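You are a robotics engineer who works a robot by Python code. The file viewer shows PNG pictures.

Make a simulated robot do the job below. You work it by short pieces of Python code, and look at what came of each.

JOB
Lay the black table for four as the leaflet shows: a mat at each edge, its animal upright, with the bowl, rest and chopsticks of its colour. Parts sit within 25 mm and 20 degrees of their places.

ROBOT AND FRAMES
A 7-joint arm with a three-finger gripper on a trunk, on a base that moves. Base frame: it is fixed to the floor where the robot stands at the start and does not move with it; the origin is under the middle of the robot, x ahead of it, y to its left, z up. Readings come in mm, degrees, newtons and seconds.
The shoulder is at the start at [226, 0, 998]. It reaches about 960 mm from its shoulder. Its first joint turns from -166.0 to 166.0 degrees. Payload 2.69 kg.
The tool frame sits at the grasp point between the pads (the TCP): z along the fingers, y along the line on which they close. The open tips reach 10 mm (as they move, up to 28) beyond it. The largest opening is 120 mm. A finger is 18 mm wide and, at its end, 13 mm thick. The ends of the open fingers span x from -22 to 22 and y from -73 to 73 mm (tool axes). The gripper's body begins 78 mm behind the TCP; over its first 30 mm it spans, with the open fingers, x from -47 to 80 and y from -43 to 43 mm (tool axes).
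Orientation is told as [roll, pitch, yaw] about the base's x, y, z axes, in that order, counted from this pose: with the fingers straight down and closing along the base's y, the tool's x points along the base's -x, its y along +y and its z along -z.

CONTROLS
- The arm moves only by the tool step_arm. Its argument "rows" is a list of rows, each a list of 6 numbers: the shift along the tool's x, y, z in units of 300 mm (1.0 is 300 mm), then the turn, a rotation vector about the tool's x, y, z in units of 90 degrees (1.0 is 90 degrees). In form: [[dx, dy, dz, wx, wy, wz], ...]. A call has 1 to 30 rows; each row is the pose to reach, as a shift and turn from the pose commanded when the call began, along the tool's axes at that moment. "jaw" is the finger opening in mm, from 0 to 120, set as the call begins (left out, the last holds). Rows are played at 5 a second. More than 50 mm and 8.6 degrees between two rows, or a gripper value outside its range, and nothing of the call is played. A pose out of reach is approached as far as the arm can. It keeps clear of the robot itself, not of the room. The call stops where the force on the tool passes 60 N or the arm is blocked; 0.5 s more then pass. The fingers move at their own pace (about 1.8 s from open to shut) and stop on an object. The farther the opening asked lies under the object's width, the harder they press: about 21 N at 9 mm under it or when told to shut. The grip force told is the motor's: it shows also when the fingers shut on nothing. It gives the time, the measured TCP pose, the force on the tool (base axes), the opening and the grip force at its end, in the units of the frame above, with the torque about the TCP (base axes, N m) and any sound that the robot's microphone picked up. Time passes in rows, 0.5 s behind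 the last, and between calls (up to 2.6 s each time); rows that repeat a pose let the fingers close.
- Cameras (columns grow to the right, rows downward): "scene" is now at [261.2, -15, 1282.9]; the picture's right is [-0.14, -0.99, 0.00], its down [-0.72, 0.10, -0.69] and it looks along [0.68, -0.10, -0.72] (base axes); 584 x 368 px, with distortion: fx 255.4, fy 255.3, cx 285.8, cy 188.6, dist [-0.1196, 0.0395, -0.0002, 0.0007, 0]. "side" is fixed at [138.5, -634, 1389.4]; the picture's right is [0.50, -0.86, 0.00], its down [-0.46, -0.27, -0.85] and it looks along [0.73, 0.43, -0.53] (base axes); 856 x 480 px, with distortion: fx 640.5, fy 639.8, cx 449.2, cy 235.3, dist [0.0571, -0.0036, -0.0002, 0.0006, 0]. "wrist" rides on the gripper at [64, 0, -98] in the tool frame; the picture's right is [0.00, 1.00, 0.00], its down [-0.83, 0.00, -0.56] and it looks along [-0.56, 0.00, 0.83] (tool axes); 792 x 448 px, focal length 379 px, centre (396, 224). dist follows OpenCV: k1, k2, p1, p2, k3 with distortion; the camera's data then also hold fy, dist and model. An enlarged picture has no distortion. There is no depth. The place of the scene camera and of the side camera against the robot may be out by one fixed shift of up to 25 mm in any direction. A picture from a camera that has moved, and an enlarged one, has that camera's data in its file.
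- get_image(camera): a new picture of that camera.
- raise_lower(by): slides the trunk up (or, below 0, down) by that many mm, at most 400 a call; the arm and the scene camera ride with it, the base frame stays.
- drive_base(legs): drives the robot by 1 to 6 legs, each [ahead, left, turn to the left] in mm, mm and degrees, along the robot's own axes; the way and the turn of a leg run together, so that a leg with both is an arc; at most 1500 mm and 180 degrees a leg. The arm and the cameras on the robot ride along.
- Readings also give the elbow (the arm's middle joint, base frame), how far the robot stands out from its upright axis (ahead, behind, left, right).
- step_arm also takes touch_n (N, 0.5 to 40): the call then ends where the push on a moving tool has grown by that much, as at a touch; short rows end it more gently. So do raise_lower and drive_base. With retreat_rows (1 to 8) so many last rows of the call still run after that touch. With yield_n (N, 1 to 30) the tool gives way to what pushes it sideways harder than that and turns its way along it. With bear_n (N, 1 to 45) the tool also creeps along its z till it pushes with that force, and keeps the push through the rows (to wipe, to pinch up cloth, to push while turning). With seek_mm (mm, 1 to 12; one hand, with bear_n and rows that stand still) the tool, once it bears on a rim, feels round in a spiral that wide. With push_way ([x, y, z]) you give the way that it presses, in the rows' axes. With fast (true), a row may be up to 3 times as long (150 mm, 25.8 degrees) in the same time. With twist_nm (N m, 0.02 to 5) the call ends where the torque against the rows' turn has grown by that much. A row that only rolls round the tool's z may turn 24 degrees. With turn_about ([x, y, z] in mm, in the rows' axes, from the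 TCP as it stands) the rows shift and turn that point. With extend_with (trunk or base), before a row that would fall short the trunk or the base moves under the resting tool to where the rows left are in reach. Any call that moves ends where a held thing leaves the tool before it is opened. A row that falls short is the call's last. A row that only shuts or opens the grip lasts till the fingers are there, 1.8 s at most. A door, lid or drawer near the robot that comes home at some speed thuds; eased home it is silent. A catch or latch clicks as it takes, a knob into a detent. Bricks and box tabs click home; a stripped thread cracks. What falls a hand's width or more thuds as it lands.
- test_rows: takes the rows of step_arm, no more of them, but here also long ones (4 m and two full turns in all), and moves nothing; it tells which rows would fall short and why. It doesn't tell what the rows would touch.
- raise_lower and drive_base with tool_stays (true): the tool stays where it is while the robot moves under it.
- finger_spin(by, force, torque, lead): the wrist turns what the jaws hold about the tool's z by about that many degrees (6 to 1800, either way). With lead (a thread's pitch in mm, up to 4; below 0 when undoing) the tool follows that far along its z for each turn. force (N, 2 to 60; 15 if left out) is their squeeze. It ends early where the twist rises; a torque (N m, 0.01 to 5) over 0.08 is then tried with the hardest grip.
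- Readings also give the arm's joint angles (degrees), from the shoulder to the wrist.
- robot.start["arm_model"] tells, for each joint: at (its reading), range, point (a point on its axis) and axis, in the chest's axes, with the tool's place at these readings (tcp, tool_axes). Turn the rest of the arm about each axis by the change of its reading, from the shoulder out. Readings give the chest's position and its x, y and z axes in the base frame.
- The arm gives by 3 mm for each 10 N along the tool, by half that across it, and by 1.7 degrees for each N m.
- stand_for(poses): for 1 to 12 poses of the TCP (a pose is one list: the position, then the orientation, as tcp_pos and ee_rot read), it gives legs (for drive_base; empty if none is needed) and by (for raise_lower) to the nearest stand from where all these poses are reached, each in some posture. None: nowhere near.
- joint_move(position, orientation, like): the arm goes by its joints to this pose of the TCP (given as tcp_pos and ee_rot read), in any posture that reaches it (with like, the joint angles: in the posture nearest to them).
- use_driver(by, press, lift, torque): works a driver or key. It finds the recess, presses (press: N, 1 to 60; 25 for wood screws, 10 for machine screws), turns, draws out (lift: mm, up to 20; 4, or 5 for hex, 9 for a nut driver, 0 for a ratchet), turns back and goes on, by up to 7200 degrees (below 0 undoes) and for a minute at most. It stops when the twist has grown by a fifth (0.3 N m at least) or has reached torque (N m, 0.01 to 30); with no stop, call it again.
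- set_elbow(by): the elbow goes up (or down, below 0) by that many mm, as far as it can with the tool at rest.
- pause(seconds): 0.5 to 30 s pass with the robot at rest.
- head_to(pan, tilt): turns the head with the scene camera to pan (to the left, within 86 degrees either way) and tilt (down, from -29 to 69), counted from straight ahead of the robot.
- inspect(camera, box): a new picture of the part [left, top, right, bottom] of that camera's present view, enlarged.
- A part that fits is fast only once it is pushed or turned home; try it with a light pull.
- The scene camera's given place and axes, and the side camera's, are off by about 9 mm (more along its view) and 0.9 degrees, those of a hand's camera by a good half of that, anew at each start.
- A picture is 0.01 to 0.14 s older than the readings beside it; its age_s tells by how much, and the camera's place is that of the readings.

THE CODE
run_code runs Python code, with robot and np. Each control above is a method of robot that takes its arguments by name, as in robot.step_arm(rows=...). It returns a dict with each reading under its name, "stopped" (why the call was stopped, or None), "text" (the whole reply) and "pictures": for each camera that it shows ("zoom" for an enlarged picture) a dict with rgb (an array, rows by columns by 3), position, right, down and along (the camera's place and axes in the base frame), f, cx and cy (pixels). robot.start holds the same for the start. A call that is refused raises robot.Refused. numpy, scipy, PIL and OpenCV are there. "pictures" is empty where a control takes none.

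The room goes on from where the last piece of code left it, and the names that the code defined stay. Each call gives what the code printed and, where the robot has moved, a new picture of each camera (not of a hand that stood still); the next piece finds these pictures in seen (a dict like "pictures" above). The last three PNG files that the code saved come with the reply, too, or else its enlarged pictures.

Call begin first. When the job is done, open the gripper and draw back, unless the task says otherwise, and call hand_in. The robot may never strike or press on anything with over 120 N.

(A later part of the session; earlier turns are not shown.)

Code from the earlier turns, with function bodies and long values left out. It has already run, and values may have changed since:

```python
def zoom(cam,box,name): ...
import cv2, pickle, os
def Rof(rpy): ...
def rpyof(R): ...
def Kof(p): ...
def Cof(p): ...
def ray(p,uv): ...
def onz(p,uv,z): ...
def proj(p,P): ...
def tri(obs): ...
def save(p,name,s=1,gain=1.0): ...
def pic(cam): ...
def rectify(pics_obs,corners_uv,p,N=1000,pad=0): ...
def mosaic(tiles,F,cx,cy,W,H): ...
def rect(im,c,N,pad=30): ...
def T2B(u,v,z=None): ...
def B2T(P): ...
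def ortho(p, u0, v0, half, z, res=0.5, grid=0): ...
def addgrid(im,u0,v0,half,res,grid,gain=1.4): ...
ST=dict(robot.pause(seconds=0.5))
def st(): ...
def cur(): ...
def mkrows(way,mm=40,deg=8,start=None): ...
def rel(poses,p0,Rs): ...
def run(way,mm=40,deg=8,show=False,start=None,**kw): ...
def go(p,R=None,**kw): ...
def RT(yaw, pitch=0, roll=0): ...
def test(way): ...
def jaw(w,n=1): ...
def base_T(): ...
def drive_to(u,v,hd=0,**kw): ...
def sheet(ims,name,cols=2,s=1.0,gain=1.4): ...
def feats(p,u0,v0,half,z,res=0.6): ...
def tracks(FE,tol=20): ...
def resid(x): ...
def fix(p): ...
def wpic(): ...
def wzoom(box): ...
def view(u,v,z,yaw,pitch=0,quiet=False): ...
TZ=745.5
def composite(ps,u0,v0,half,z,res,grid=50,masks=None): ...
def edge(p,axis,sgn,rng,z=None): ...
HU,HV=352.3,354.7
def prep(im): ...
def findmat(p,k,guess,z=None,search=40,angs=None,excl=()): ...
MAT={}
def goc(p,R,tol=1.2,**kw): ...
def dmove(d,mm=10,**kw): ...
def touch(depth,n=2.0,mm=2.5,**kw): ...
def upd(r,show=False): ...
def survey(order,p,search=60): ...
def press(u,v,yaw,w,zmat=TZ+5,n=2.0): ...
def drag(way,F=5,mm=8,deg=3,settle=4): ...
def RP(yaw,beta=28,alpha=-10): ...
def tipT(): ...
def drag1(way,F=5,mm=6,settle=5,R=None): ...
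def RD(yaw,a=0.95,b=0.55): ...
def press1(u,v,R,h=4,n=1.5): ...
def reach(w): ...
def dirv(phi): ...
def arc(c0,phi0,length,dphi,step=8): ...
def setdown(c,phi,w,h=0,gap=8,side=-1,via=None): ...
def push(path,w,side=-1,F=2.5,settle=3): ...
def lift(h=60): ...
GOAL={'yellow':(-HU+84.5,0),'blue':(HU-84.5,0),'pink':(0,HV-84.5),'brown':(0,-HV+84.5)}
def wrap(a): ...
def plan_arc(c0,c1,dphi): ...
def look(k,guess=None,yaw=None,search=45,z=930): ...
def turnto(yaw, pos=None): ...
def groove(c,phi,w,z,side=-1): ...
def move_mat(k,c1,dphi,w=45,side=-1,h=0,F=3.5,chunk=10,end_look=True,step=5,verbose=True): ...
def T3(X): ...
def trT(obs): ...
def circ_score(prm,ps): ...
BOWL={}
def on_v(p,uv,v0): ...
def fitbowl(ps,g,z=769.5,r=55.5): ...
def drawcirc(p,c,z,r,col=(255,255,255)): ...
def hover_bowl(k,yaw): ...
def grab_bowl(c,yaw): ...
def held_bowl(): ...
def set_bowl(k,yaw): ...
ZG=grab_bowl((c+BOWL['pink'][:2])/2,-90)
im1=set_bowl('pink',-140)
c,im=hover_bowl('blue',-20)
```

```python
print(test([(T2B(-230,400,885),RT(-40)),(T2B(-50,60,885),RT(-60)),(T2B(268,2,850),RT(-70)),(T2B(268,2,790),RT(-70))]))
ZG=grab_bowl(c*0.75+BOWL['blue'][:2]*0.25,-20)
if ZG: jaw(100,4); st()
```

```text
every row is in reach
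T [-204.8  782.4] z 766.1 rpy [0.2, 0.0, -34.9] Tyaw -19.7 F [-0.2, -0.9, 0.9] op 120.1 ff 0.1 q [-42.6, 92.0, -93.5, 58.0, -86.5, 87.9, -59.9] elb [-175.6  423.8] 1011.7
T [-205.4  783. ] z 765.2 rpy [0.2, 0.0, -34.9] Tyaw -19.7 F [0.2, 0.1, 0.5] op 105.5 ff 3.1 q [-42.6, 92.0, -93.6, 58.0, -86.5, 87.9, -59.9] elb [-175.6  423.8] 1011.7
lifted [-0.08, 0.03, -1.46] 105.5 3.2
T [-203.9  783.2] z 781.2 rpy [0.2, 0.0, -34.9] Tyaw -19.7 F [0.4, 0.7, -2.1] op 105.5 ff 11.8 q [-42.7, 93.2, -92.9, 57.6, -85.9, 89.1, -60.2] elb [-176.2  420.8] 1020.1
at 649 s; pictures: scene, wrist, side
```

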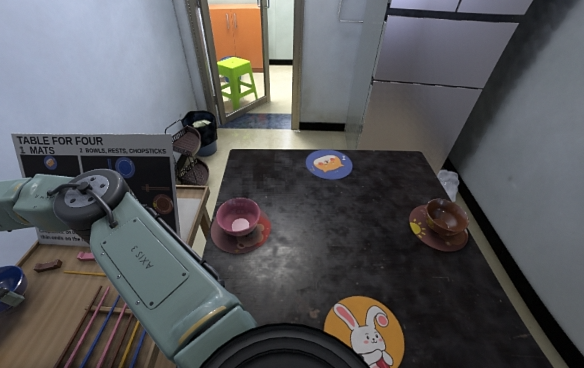

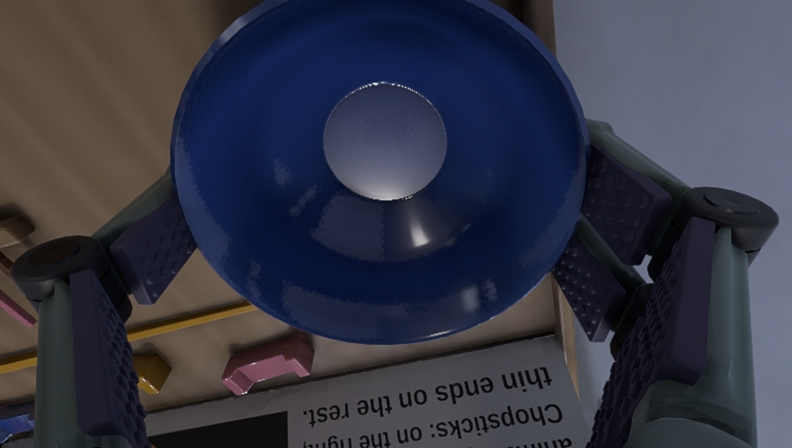

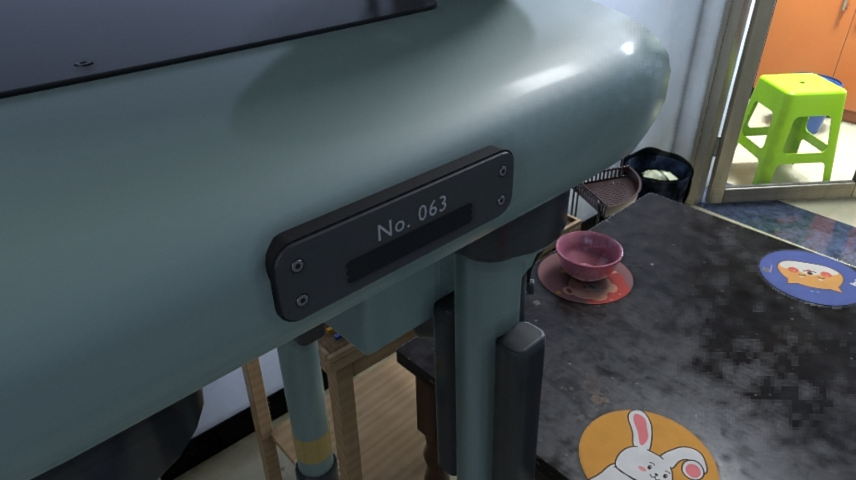

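```python
dmove([0,0,105],mm=15)
run([(T2B(-230,400,885),RT(-40)),(T2B(-50,60,885),RT(-60)),(T2B(268,2,850),RT(-70))],mm=25,deg=5,show=True)
im1=set_bowl('blue',-70)
run([(T2B(-100,100,910),RT(-70)),(T2B(-250,400,910),RT(-70))],mm=40)
drive_to(-745,190,0)
c,im=hover_bowl('yellow',-70); sheet([im1,im],'a.png',2,1,1)
print(test([(T2B(-300,400,885),RT(-90)),(T2B(-200,150,885),RT(-110)),(T2B(-267,-2,850),RT(-130)),(T2B(-267,-2,790),RT(-130))]))
```

```text
T [268.   -2.2] z 851.2 rpy [-0.2, -0.4, -85.1] Tyaw -69.9 F [-0.1, 0.7, -2.2] op 105.5 ff 11.5 q [30.4, 97.0, -88.4, 35.5, -87.5, 96.7, -104.8] elb [-89.4  -0.4] 1047.0
STOP: stopped in row 13: the force on the tool changed by as much as was asked; the commanded pose now lies on the r
touch z 791.9 [0.09, 0.8, -0.19]
bowl at [269.5   3.8] -378
base (array([-748.2,  191.1]), np.float64(-0.17999999999999972)) [633.0, 306.0, 335.0, 306.0]
yellow fit [-336.4  788.9] -417 was [-336.8  791.2]
T [-336.3  791.5] z 830.7 rpy [0.1, -0.3, -85.0] Tyaw -69.8 F [-0.4, -0.2, -0.9] op 120.0 ff 0.1 q [-38.9, 100.9, -95.0, 68.5, -78.0, 89.7, -3.7] elb [-266.3  437.1] 1065.4
every row is in reach
at 681 s; pictures: scene, wrist, side, a.png
```

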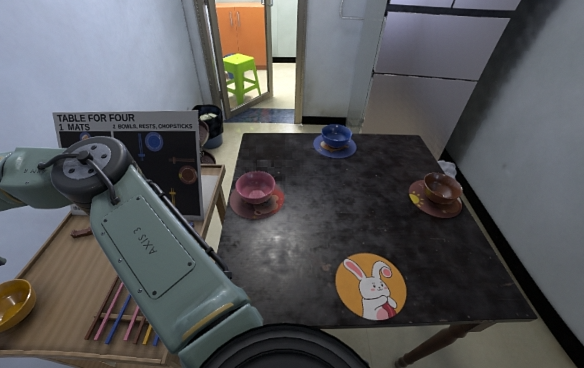

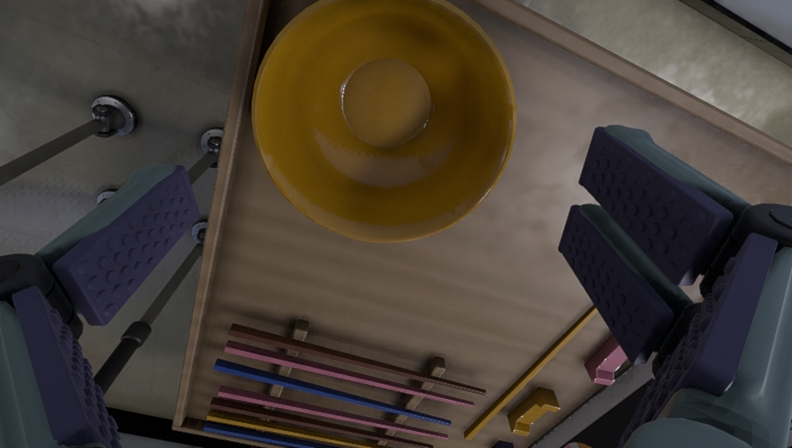

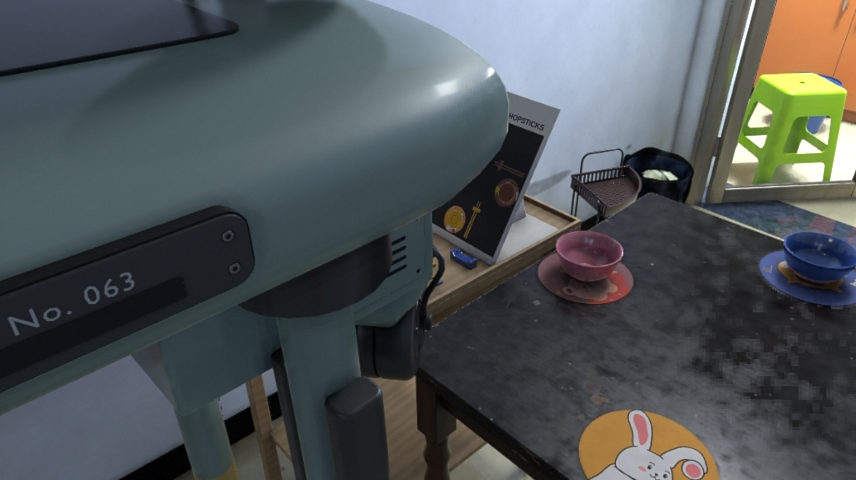

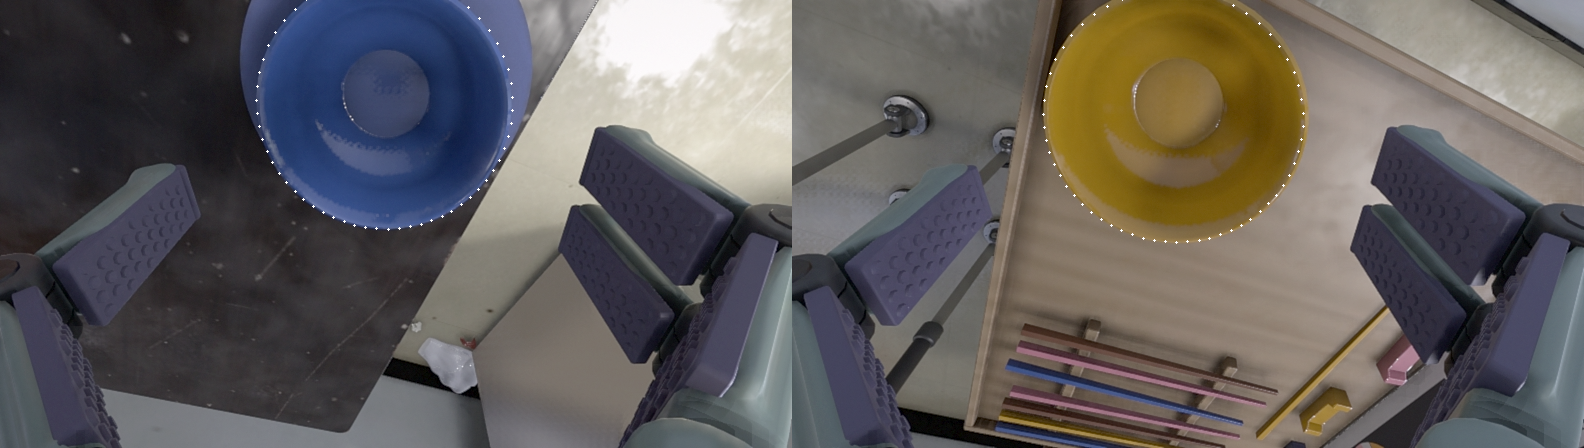

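```python
ZG=grab_bowl(c*0.75+BOWL['yellow'][:2]*0.25,-70)
assert ZG and ST['mean force'][2]<-1.0
jaw(100,4); st()
dmove([0,0,105],mm=15)
run([(T2B(-280,450,885),RT(-90)),(T2B(-180,170,885),RT(-110)),(T2B(-267,-2,850),RT(-130))],mm=25,deg=5,show=True)
im1=set_bowl('yellow',-130); save(im1,'a.png')
```

```text
T [-333.9  789.3] z 767.3 rpy [0.1, 0.2, -85.4] Tyaw -70.2 F [0.6, 1.1, -0.4] op 120.0 ff 0.0 q [-38.1, 96.3, -98.2, 70.6, -81.4, 84.3, -2.3] elb [-259.7  437.1] 1031.9
T [-334.1  789.2] z 767.1 rpy [0.1, 0.2, -85.4] Tyaw -70.2 F [-0.8, 0.1, 0.1] op 107.8 ff 7.9 q [-38.1, 96.2, -98.2, 70.6, -81.4, 84.3, -2.2] elb [-259.7  437.1] 1031.9
lifted [-0.02, 0.08, -1.24] 107.8 7.4
T [-335.   788.7] z 782.7 rpy [0.1, 0.2, -85.4] Tyaw -70.2 F [0.7, -1.0, -2.8] op 107.8 ff 16.3 q [-38.0, 97.4, -97.4, 70.7, -80.6, 85.5, -2.2] elb [-255.9  434.3] 1037.9
T [-265.4   -0.8] z 848.6 rpy [-0.1, -0.1, -145.0] Tyaw -129.8 F [1.1, 0.5, -1.4] op 107.8 ff 16.0 q [105.1, 94.3, -76.4, 137.1, -77.2, 96.1, -17.2] elb [-583.  -165.3] 1040.5
STOP: stopped in row 11: the force on the tool changed by as much as was asked; the commanded pose now lies on the r
touch z 797.1 [-0.3, -0.22, -1.22]
 z 796.6 [-0.76, 0.57, -1.33]
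 z 794.4 [-0.27, 0.67, 2.54]
bowl at [-264.7   -2.3] -420
at 714 s; pictures: scene, wrist, side, a.png
```

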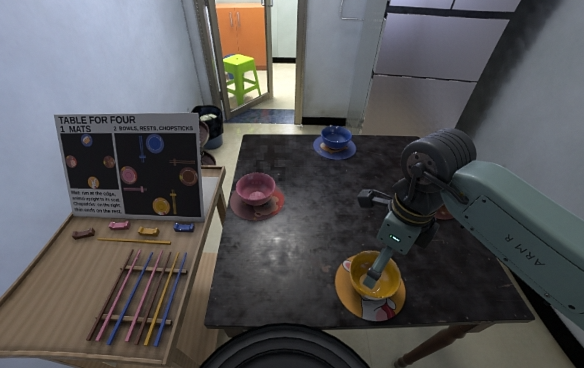

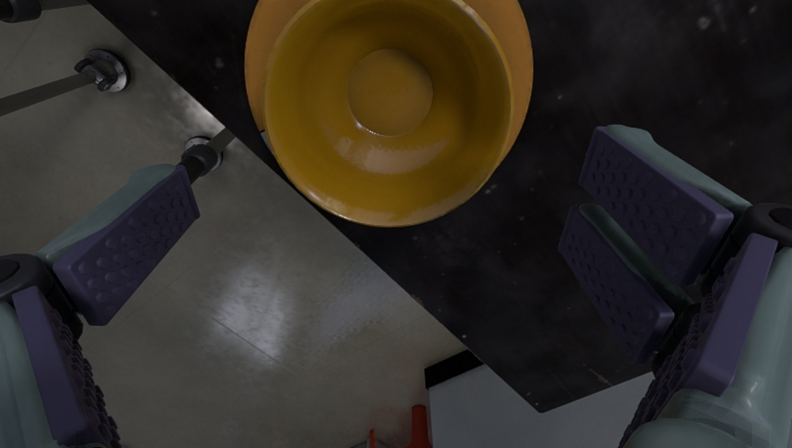

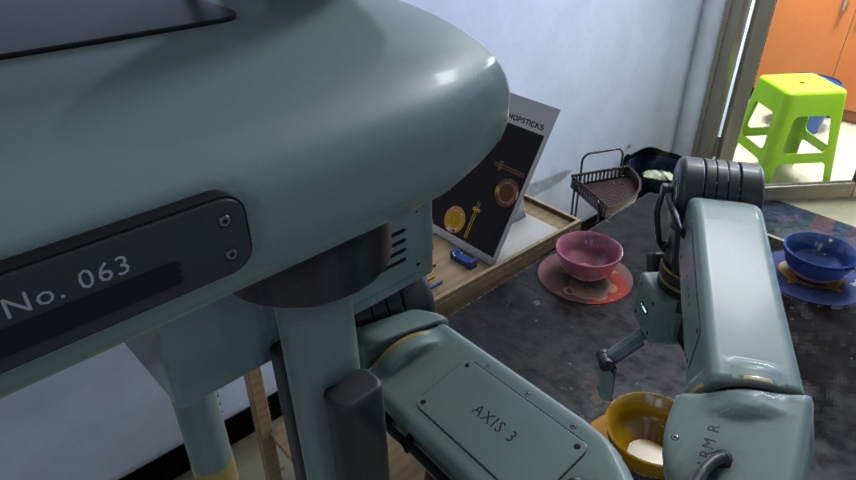

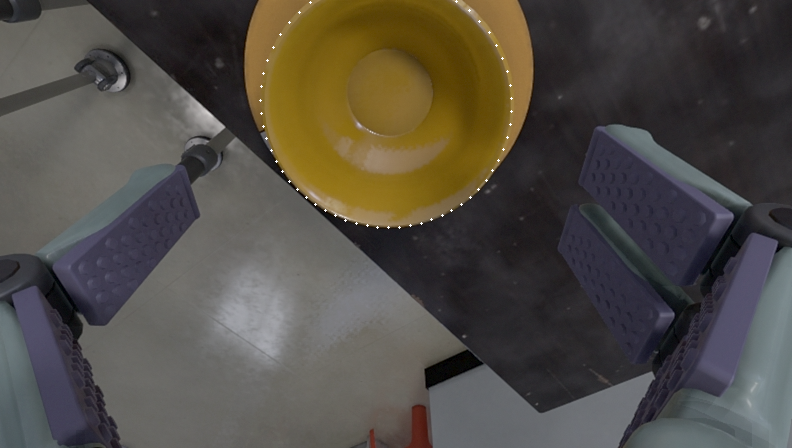

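```python
run([(T2B(-180,150,900),RT(-110)),(T2B(-200,400,900),RT(-90))],mm=40)
drive_to(-660,150,0)
RV=[]
RV.append(view(-110,460,830,-90,10))
RV.append(view(-110,560,830,-90,10))
RV.append(view(-110,690,830,-90,10))
RV.append(view(-130,710,830,0,5))
RV.append(view(-130,520,830,0,5))
RV.append(view(-130,470,830,0,5))
sheet(RV,'a.png',2,1,1.5)
```

```text
base (array([-661.8,  150.9]), np.float64(-0.08000000000000007)) [629.0, 306.0, 306.0, 306.0]
T [-111.1  458.6] z 831.1 rpy [0.3, 10.1, -105.1] Tyaw -89.9 F [0.1, 0.7, 0.4] op 120.0 ff 0.0 q [20.2, 102.5, -87.9, 118.9, -79.7, 75.8, 8.3] elb [-94.6  56.5] 1081.8
T [-107.7  562.7] z 827.4 rpy [-0.5, 9.9, -105.3] Tyaw -90.1 F [-0.6, 0.1, 0.3] op 120.0 ff 0.0 q [2.9, 101.8, -91.2, 103.2, -80.0, 76.3, 9.6] elb [-83.1 162.6] 1075.9
T [-112.   689.7] z 829.3 rpy [0.0, 9.9, -105.2] Tyaw -90.0 F [-0.4, -0.1, -0.6] op 120.0 ff 0.1 q [-18.1, 100.2, -93.9, 78.6, -80.2, 78.4, 5.9] elb [-108.8  285.6] 1066.3
T [-130.1  709.1] z 832.5 rpy [-0.1, 4.9, -15.4] Tyaw -0.2 F [-0.2, -0.6, 0.1] op 120.0 ff 0.0 q [-29.0, 96.9, -90.9, 62.1, -78.6, 92.3, -88.8] elb [-138.4  349.7] 1049.7
T [-130.3  521.9] z 829.0 rpy [0.1, 5.0, -14.9] Tyaw 0.3 F [0.7, -0.7, -0.1] op 120.0 ff 0.0 q [2.9, 97.8, -87.5, 103.5, -76.8, 89.7, -79.9] elb [-78.6 163.3] 1056.3
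T [-131.2  468.9] z 828.5 rpy [-0.1, 5.1, -15.4] Tyaw -0.2 F [0.2, 0.0, 0.2] op 120.0 ff 0.2 q [11.3, 97.8, -86.4, 111.7, -76.4, 89.5, -79.5] elb [-81.5 109.4] 1055.6
at 730 s; pictures: scene, wrist, side, a.png
```

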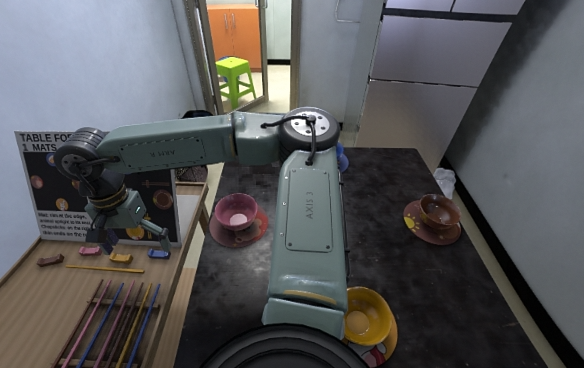

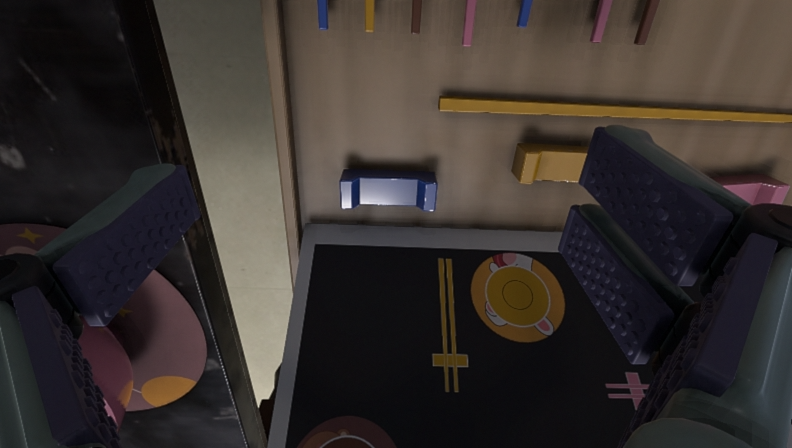

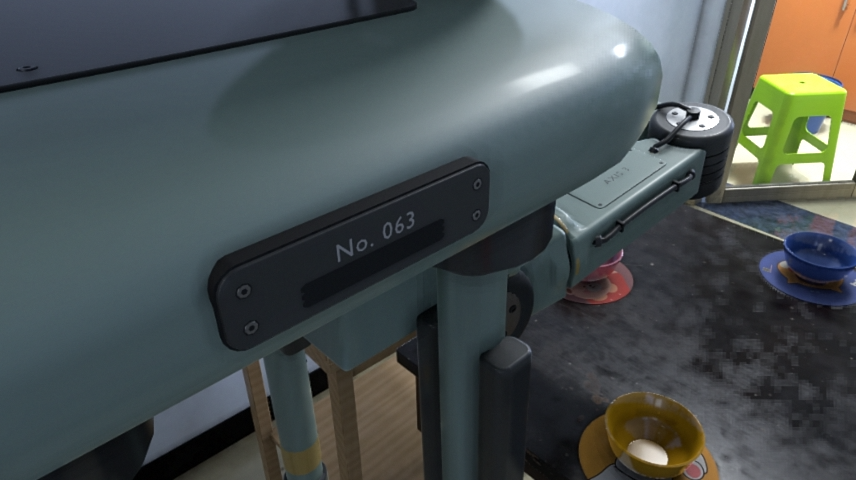

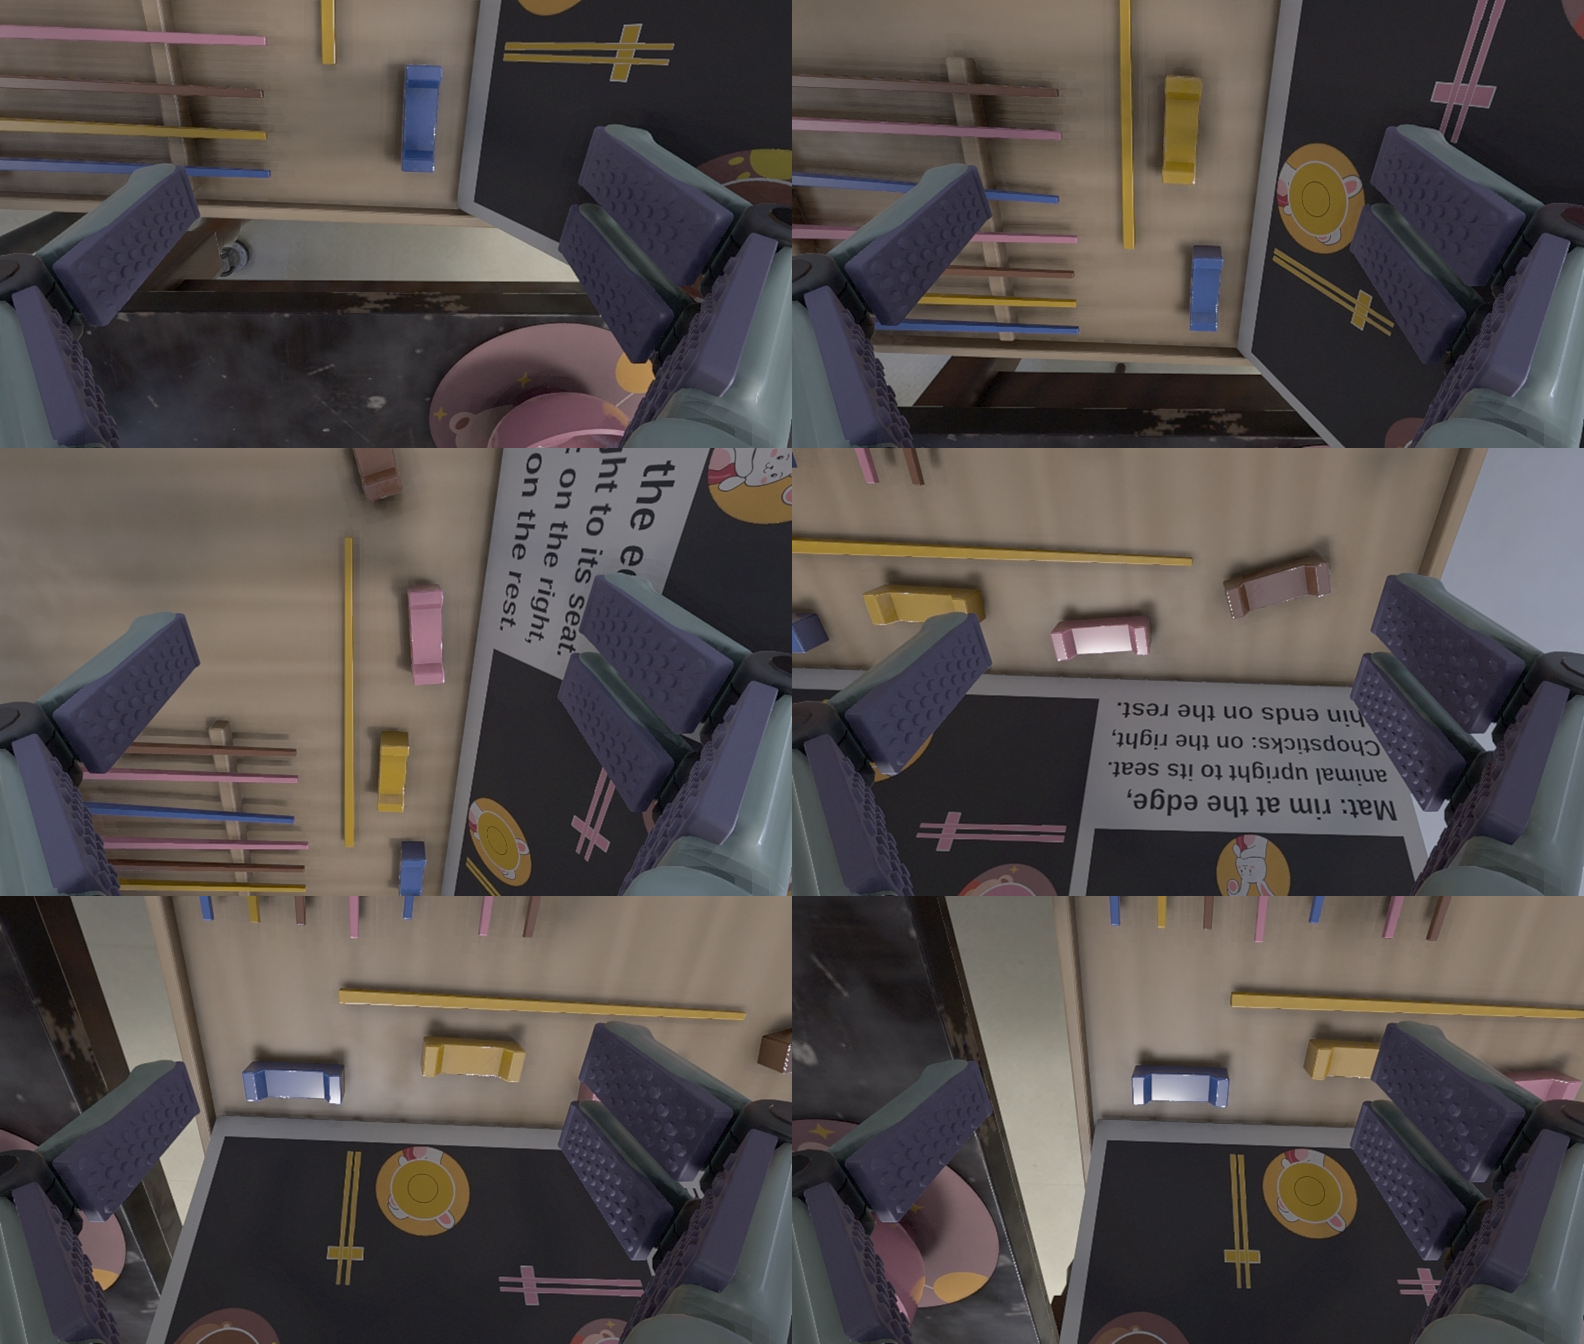

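```python
print('panel corner',trT([(RV[0],(474,204)),(RV[1],(459,351)),(RV[4],(225,240)),(RV[5],(315,245))]))
print('leaflet corner',trT([(RV[0],(459,207)),(RV[4],(217,221)),(RV[5],(307,224))]))
print('panel corner2',trT([(RV[2],(494,201)),(RV[3],(307,251))]))
print('blue horn far/right',trT([(RV[0],(434,170)),(RV[1],(425,330)),(RV[4],(247,202)),(RV[5],(342,207))]))
print('blue horn far/left',trT([(RV[0],(441,65)),(RV[1],(430,256)),(RV[4],(341,207)),(RV[5],(436,210))]))
ims=[ortho(RV[0],-95,470,60,734,0.25,10),ortho(RV[5],-95,470,60,734,0.25,10),ortho(RV[1],-110,568,60,734,0.25,10),ortho(RV[4],-110,568,60,734,0.25,10),ortho(RV[2],-92,664,60,734,0.25,10),ortho(RV[3],-92,664,60,734,0.25,10),ortho(RV[3],-118,758,60,734,0.25,10),ortho(RV[2],-118,758,60,734,0.25,10)]
sheet(ims,'a.png',4,1,1)
```

```text
panel corner (array([-60.8, 426.2, 737.6]), [1.9, 1.3, 0.2, 1.3])
leaflet corner (array([-68.1, 419.8, 728.2]), [1.4, 0.8, 2.0])
panel corner2 (array([-54.6, 660.4, 739.2]), [0.7, 0.7])
blue horn far/right (array([-84.6, 443.5, 736.3]), [0.6, 0.1, 1.0, 1.2])
blue horn far/left (array([-83.6, 496.8, 736.7]), [0.8, 1.1, 1.3, 1.2])
at 730 s; pictures: a.png
```

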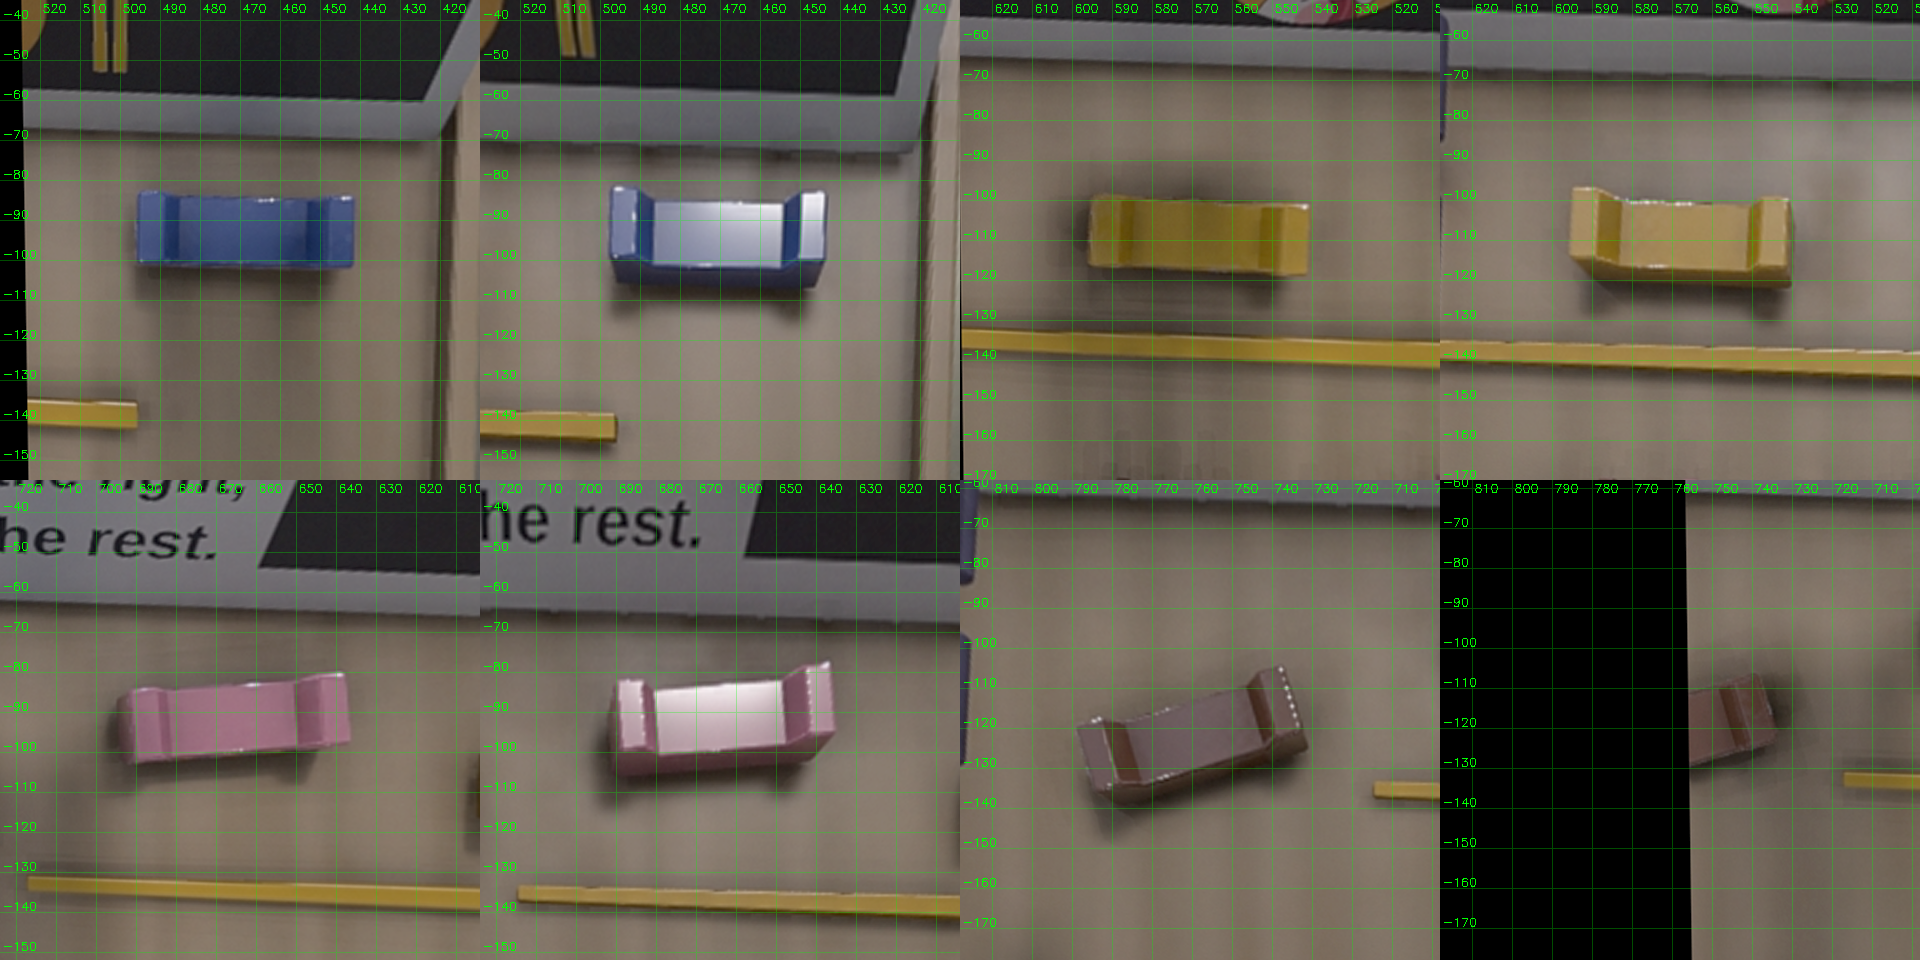

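```python
REST={'blue':(-92.7,469.5,88.6),'yellow':(-108.7,568.5,87.4),'pink':(-91.3,664.3,94.9),'brown':(-121.5,762,105)}
SEAT={'yellow':(np.array([-HU,0]),0),'pink':(np.array([0,HV]),-90),'blue':(np.array([HU,0]),180),'brown':(np.array([0,-HV]),90)}
def seat(k,s,t):
    o,a=SEAT[k]; return o+s*dirv(a)+t*dirv(a-90)
print({k:seat(k,194.6,121) for k in SEAT})
TRAY=718.0
def drawbox(p,c,ang,L,Wd,zs,im=None,col=(0,255,0),s=1):
    im=(255*(p['rgb']/255.)**0.65).astype(np.uint8) if im is None else im
    for z in zs:
        pts=[T2B(*(np.array(c)+a*L/2*dirv(ang)+b*Wd/2*dirv(ang+90)),z) for a,b in ((1,1),(1,-1),(-1,-1),(-1,1))]
        cv2.polylines(im,[np.round(proj(p,np.array(pts))*16).astype(np.int32)],True,col,1,cv2.LINE_AA,4)
    return im
def grab_rest(k,ztip,du=0,dv=0,w=68):
    u,v,ang=REST[k]; R=RT(ang-90)
    turnto(ang-90,T2B(u-15,v,840)); jaw(w)
    goc(T2B(u+du,v+dv,775),R,mm=15,tol=1.0); upd(robot.pause(seconds=0.5)); p=wpic(); im=drawbox(p,(u,v),ang,54,18,[737])
    r=go(T2B(u+du,v+dv,ztip+27.7),R,mm=1.5,touch_n=2.2); st()
    if r['stopped']: return None,im
    jaw(47,5); st(); z0=ST['tcp_pos'][2]; Rg=cur()[1]
    dmove([0,0,12],mm=3); upd(robot.pause(seconds=0.6)); print('lifted',ST['mean force'],ST['opening'],ST['finger_force'])
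    return z0,im
ZG,im=grab_rest('yellow',724); sheet([im,wpic()],'a.png',2,1,1.2)
```

```text
{'yellow': array([-157.7, -121. ]), 'pink': array([-121. ,  160.1]), 'blue': array([157.7, 121. ]), 'brown': array([ 121. , -160.1])}
T [-107.1  567.3] z 752.2 rpy [-0.1, 0.0, -17.8] Tyaw -2.6 F [-0.4, -0.1, -0.3] op 67.5 ff 0.1 q [-4.8, 94.1, -96.1, 96.1, -86.6, 83.4, -77.3] elb [-80.1 208.6] 1023.1
T [-107.1  567.3] z 752.3 rpy [0.0, 0.0, -17.8] Tyaw -2.6 F [0.2, -0.6, -0.2] op 54.1 ff 13.1 q [-4.8, 94.1, -96.1, 96.1, -86.6, 83.4, -77.3] elb [-80.1 208.6] 1023.1
lifted [-0.12, 0.25, -0.29] 54.1 12.4
at 741 s; pictures: scene, wrist, side, a.png
```

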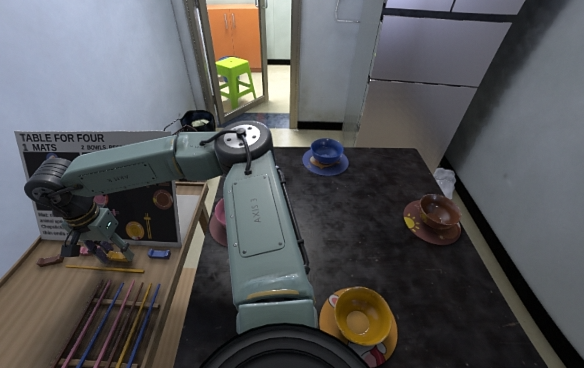

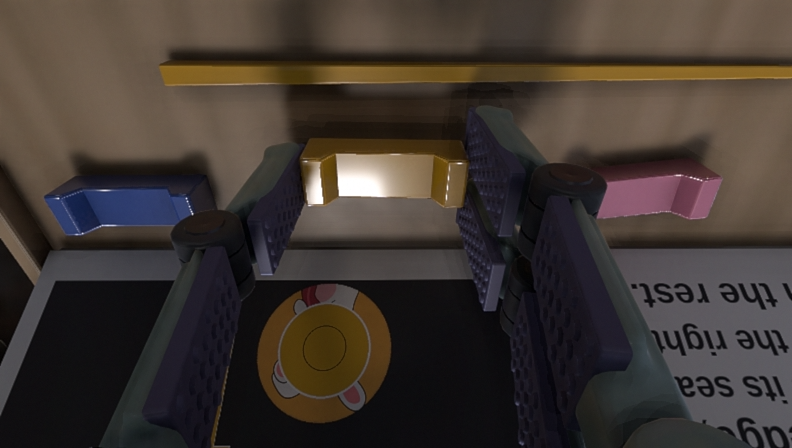

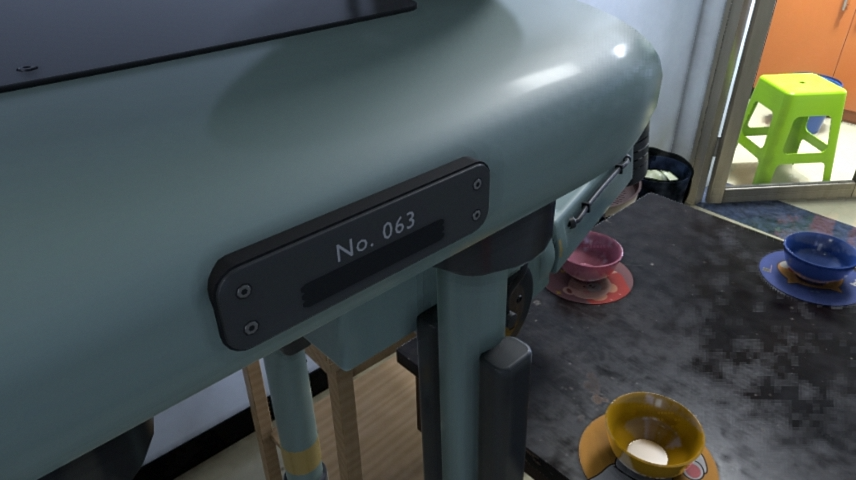

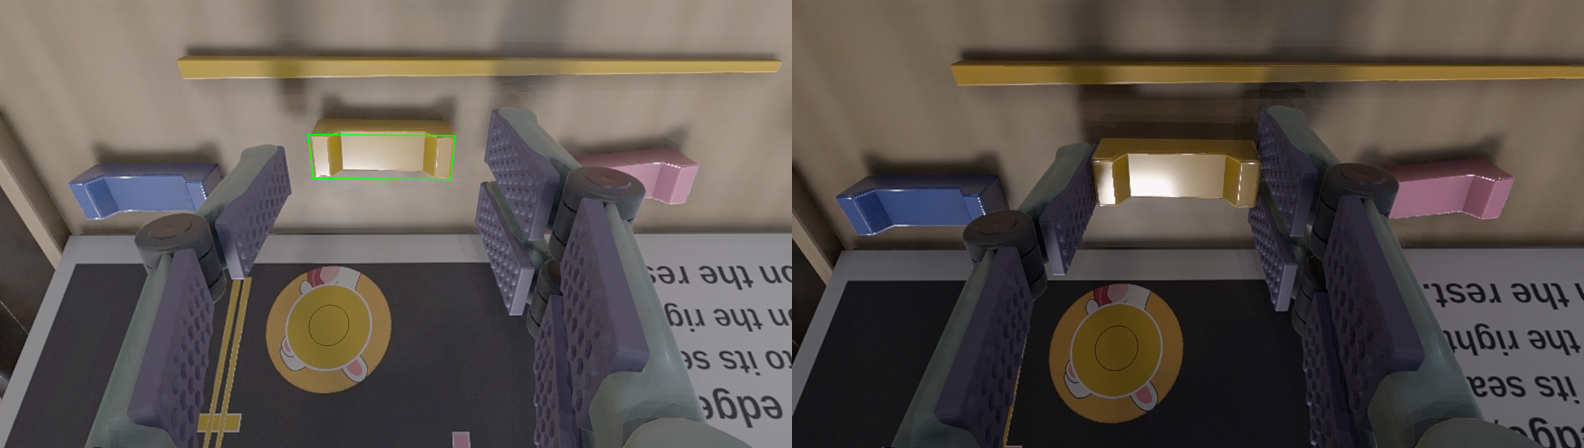

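```python
def place_rest(k,z0,yaw,via,off=(0,0)):
    g=seat(k,194.6,121); R=RT(yaw); t=g-np.array(off)
    p,R0_=cur(); pT=B2T(p)
    run([(T2B(pT[0]-8,pT[1],800),R0_),(T2B(pT[0]-50,pT[1],870),R0_)],mm=15)
    run([(T2B(a,b,870),RT(y)) for a,b,y in via]+[(T2B(t[0],t[1],870),R)],mm=30,deg=6)
    zc=z0+(746-TRAY)
    goc(T2B(t[0],t[1],zc+7),R,mm=15,tol=1.0)
    assert abs(ST['opening']-54)<2.5
    r=touch(12,1.8,mm=1.0); upd(robot.pause(seconds=0.6)); print('touch z',ST['tcp_pos'][2],'expected',zc,ST['mean force'])
    for i in range(3):
        if ST['mean force'][2]>0.3: break
        dmove([0,0,-0.5]); upd(robot.pause(seconds=0.6)); print(' z',ST['tcp_pos'][2],ST['mean force'])
    if ST['mean force'][2]<0.0: print('not down'); return None
    jaw(68,4); dmove([0,0,24],mm=6); upd(robot.pause(seconds=0.5)); p=wpic(); st()
    im=drawbox(p,g,SEAT[k][1]+90,54,18,[746+19]); dmove([0,0,70],mm=25); return im
im=place_rest('yellow',ZG,0,[(-170,400,0),(-110,120,0)]); save(im,'a.png',1.5)
```

```text
STOP: stopped in row 12: the force on the tool changed by as much as was asked; the commanded pose now lies on the r
touch z 779.1 expected 780.3 [-0.16, -0.33, 0.13]
 z 777.9 [0.92, 0.02, 2.4]
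T [-159.7 -119.7] z 800.9 rpy [0.2, -0.1, -15.5] Tyaw -0.3 F [-0.5, -0.1, -0.3] op 67.6 ff 0.1 q [106.5, 87.8, -83.7, 126.6, -87.8, 96.3, -160.0] elb [-510.1 -209.5] 993.4
at 760 s; pictures: scene, wrist, side, a.png
```

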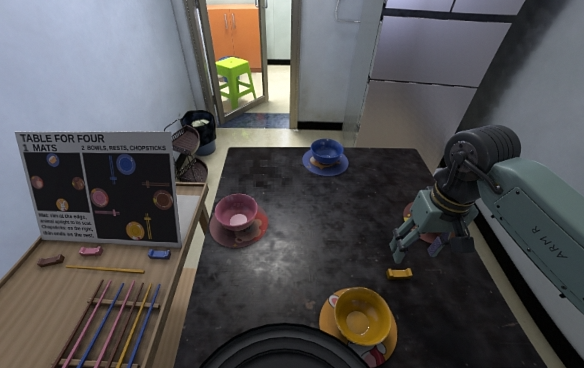

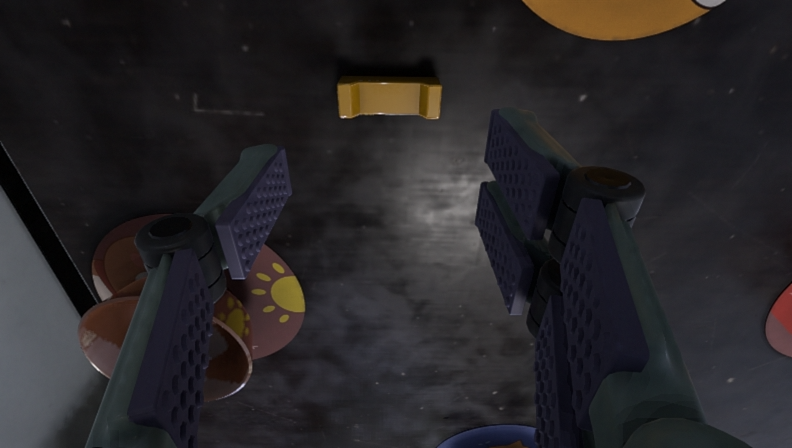

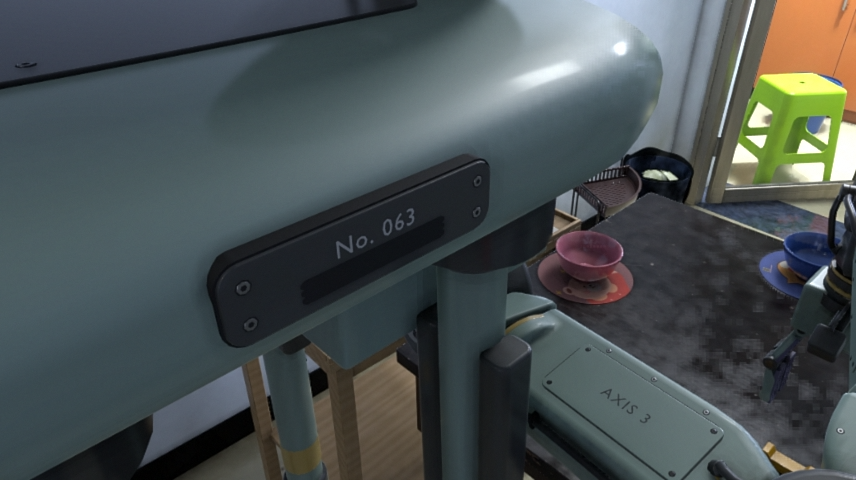

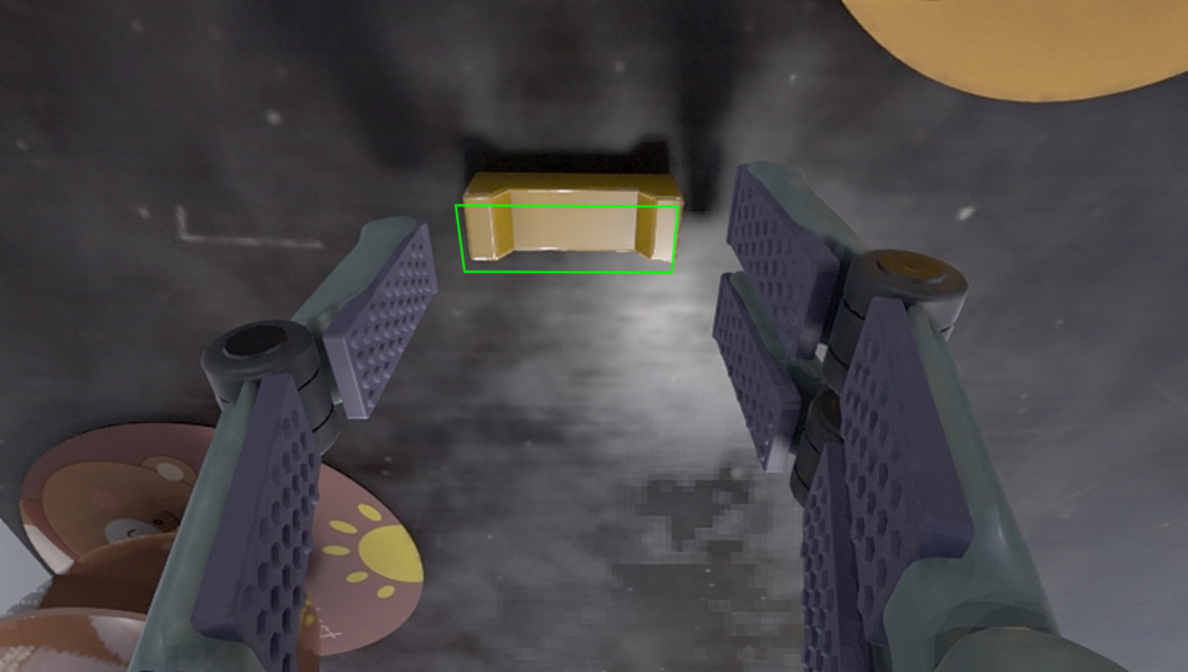

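```python
run([(T2B(-110,120,880),RT(0)),(T2B(-170,400,880),RT(0))],mm=40)
ZG,im0=grab_rest('pink',726,du=-2.5); a=wpic()
assert ZG and abs(ST['opening']-54)<2
im1=place_rest('pink',ZG,-90,[(-170,400,-50)])
run([(T2B(-170,400,880),RT(-40))],mm=40)
ZG,im2=grab_rest('brown',724); b=wpic()
sheet([im0,a,im1,im2,b],'a.png',2,0.9,1.2)
```

```text
T [-94.4 664.3] z 754.4 rpy [-0.5, 0.1, -10.4] Tyaw 4.8 F [0.4, 0.3, 0.3] op 67.6 ff 0.1 q [-21.2, 94.8, -99.0, 72.5, -82.6, 83.3, -92.3] elb [-112.7  309.8] 1030.1
T [-94.4 664.3] z 754.5 rpy [-0.5, 0.1, -10.4] Tyaw 4.8 F [0.0, -0.6, 0.5] op 54.2 ff 12.7 q [-21.2, 94.8, -99.0, 72.6, -82.6, 83.3, -92.3] elb [-113.8  305.2] 1027.8
lifted [0.14, 0.03, -0.01] 54.2 12.2
STOP: stopped in row 12: the force on the tool changed by as much as was asked; the commanded pose now lies on the r
touch z 780.3 expected 782.5 [0.11, 0.3, 0.47]
T [-122.9  158.5] z 804.5 rpy [0.4, 0.5, -105.2] Tyaw -90.0 F [0.3, 0.7, 0.5] op 68.3 ff 0.2 q [68.4, 100.8, -87.0, 139.8, -80.9, 83.1, -19.2] elb [-275.3 -171.1] 1073.5
T [-121.5  762.1] z 750.9 rpy [0.0, -0.2, -0.2] Tyaw 15.0 F [0.4, -0.3, 0.3] op 68.3 ff 0.1 q [-40.7, 91.4, -96.9, 45.5, -84.3, 86.0, -109.5] elb [-184.5  408.6] 1007.4
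T [-120.5  761.6] z 752.7 rpy [0.0, -0.2, -0.2] Tyaw 15.0 F [0.7, -0.5, 0.3] op 54.6 ff 12.5 q [-40.7, 91.4, -96.8, 45.4, -84.2, 86.1, -109.6] elb [-188.4  405.3] 1011.0
lifted [0.44, 0.04, -0.36] 54.6 12.8
at 807 s; pictures: scene, wrist, side, a.png
```

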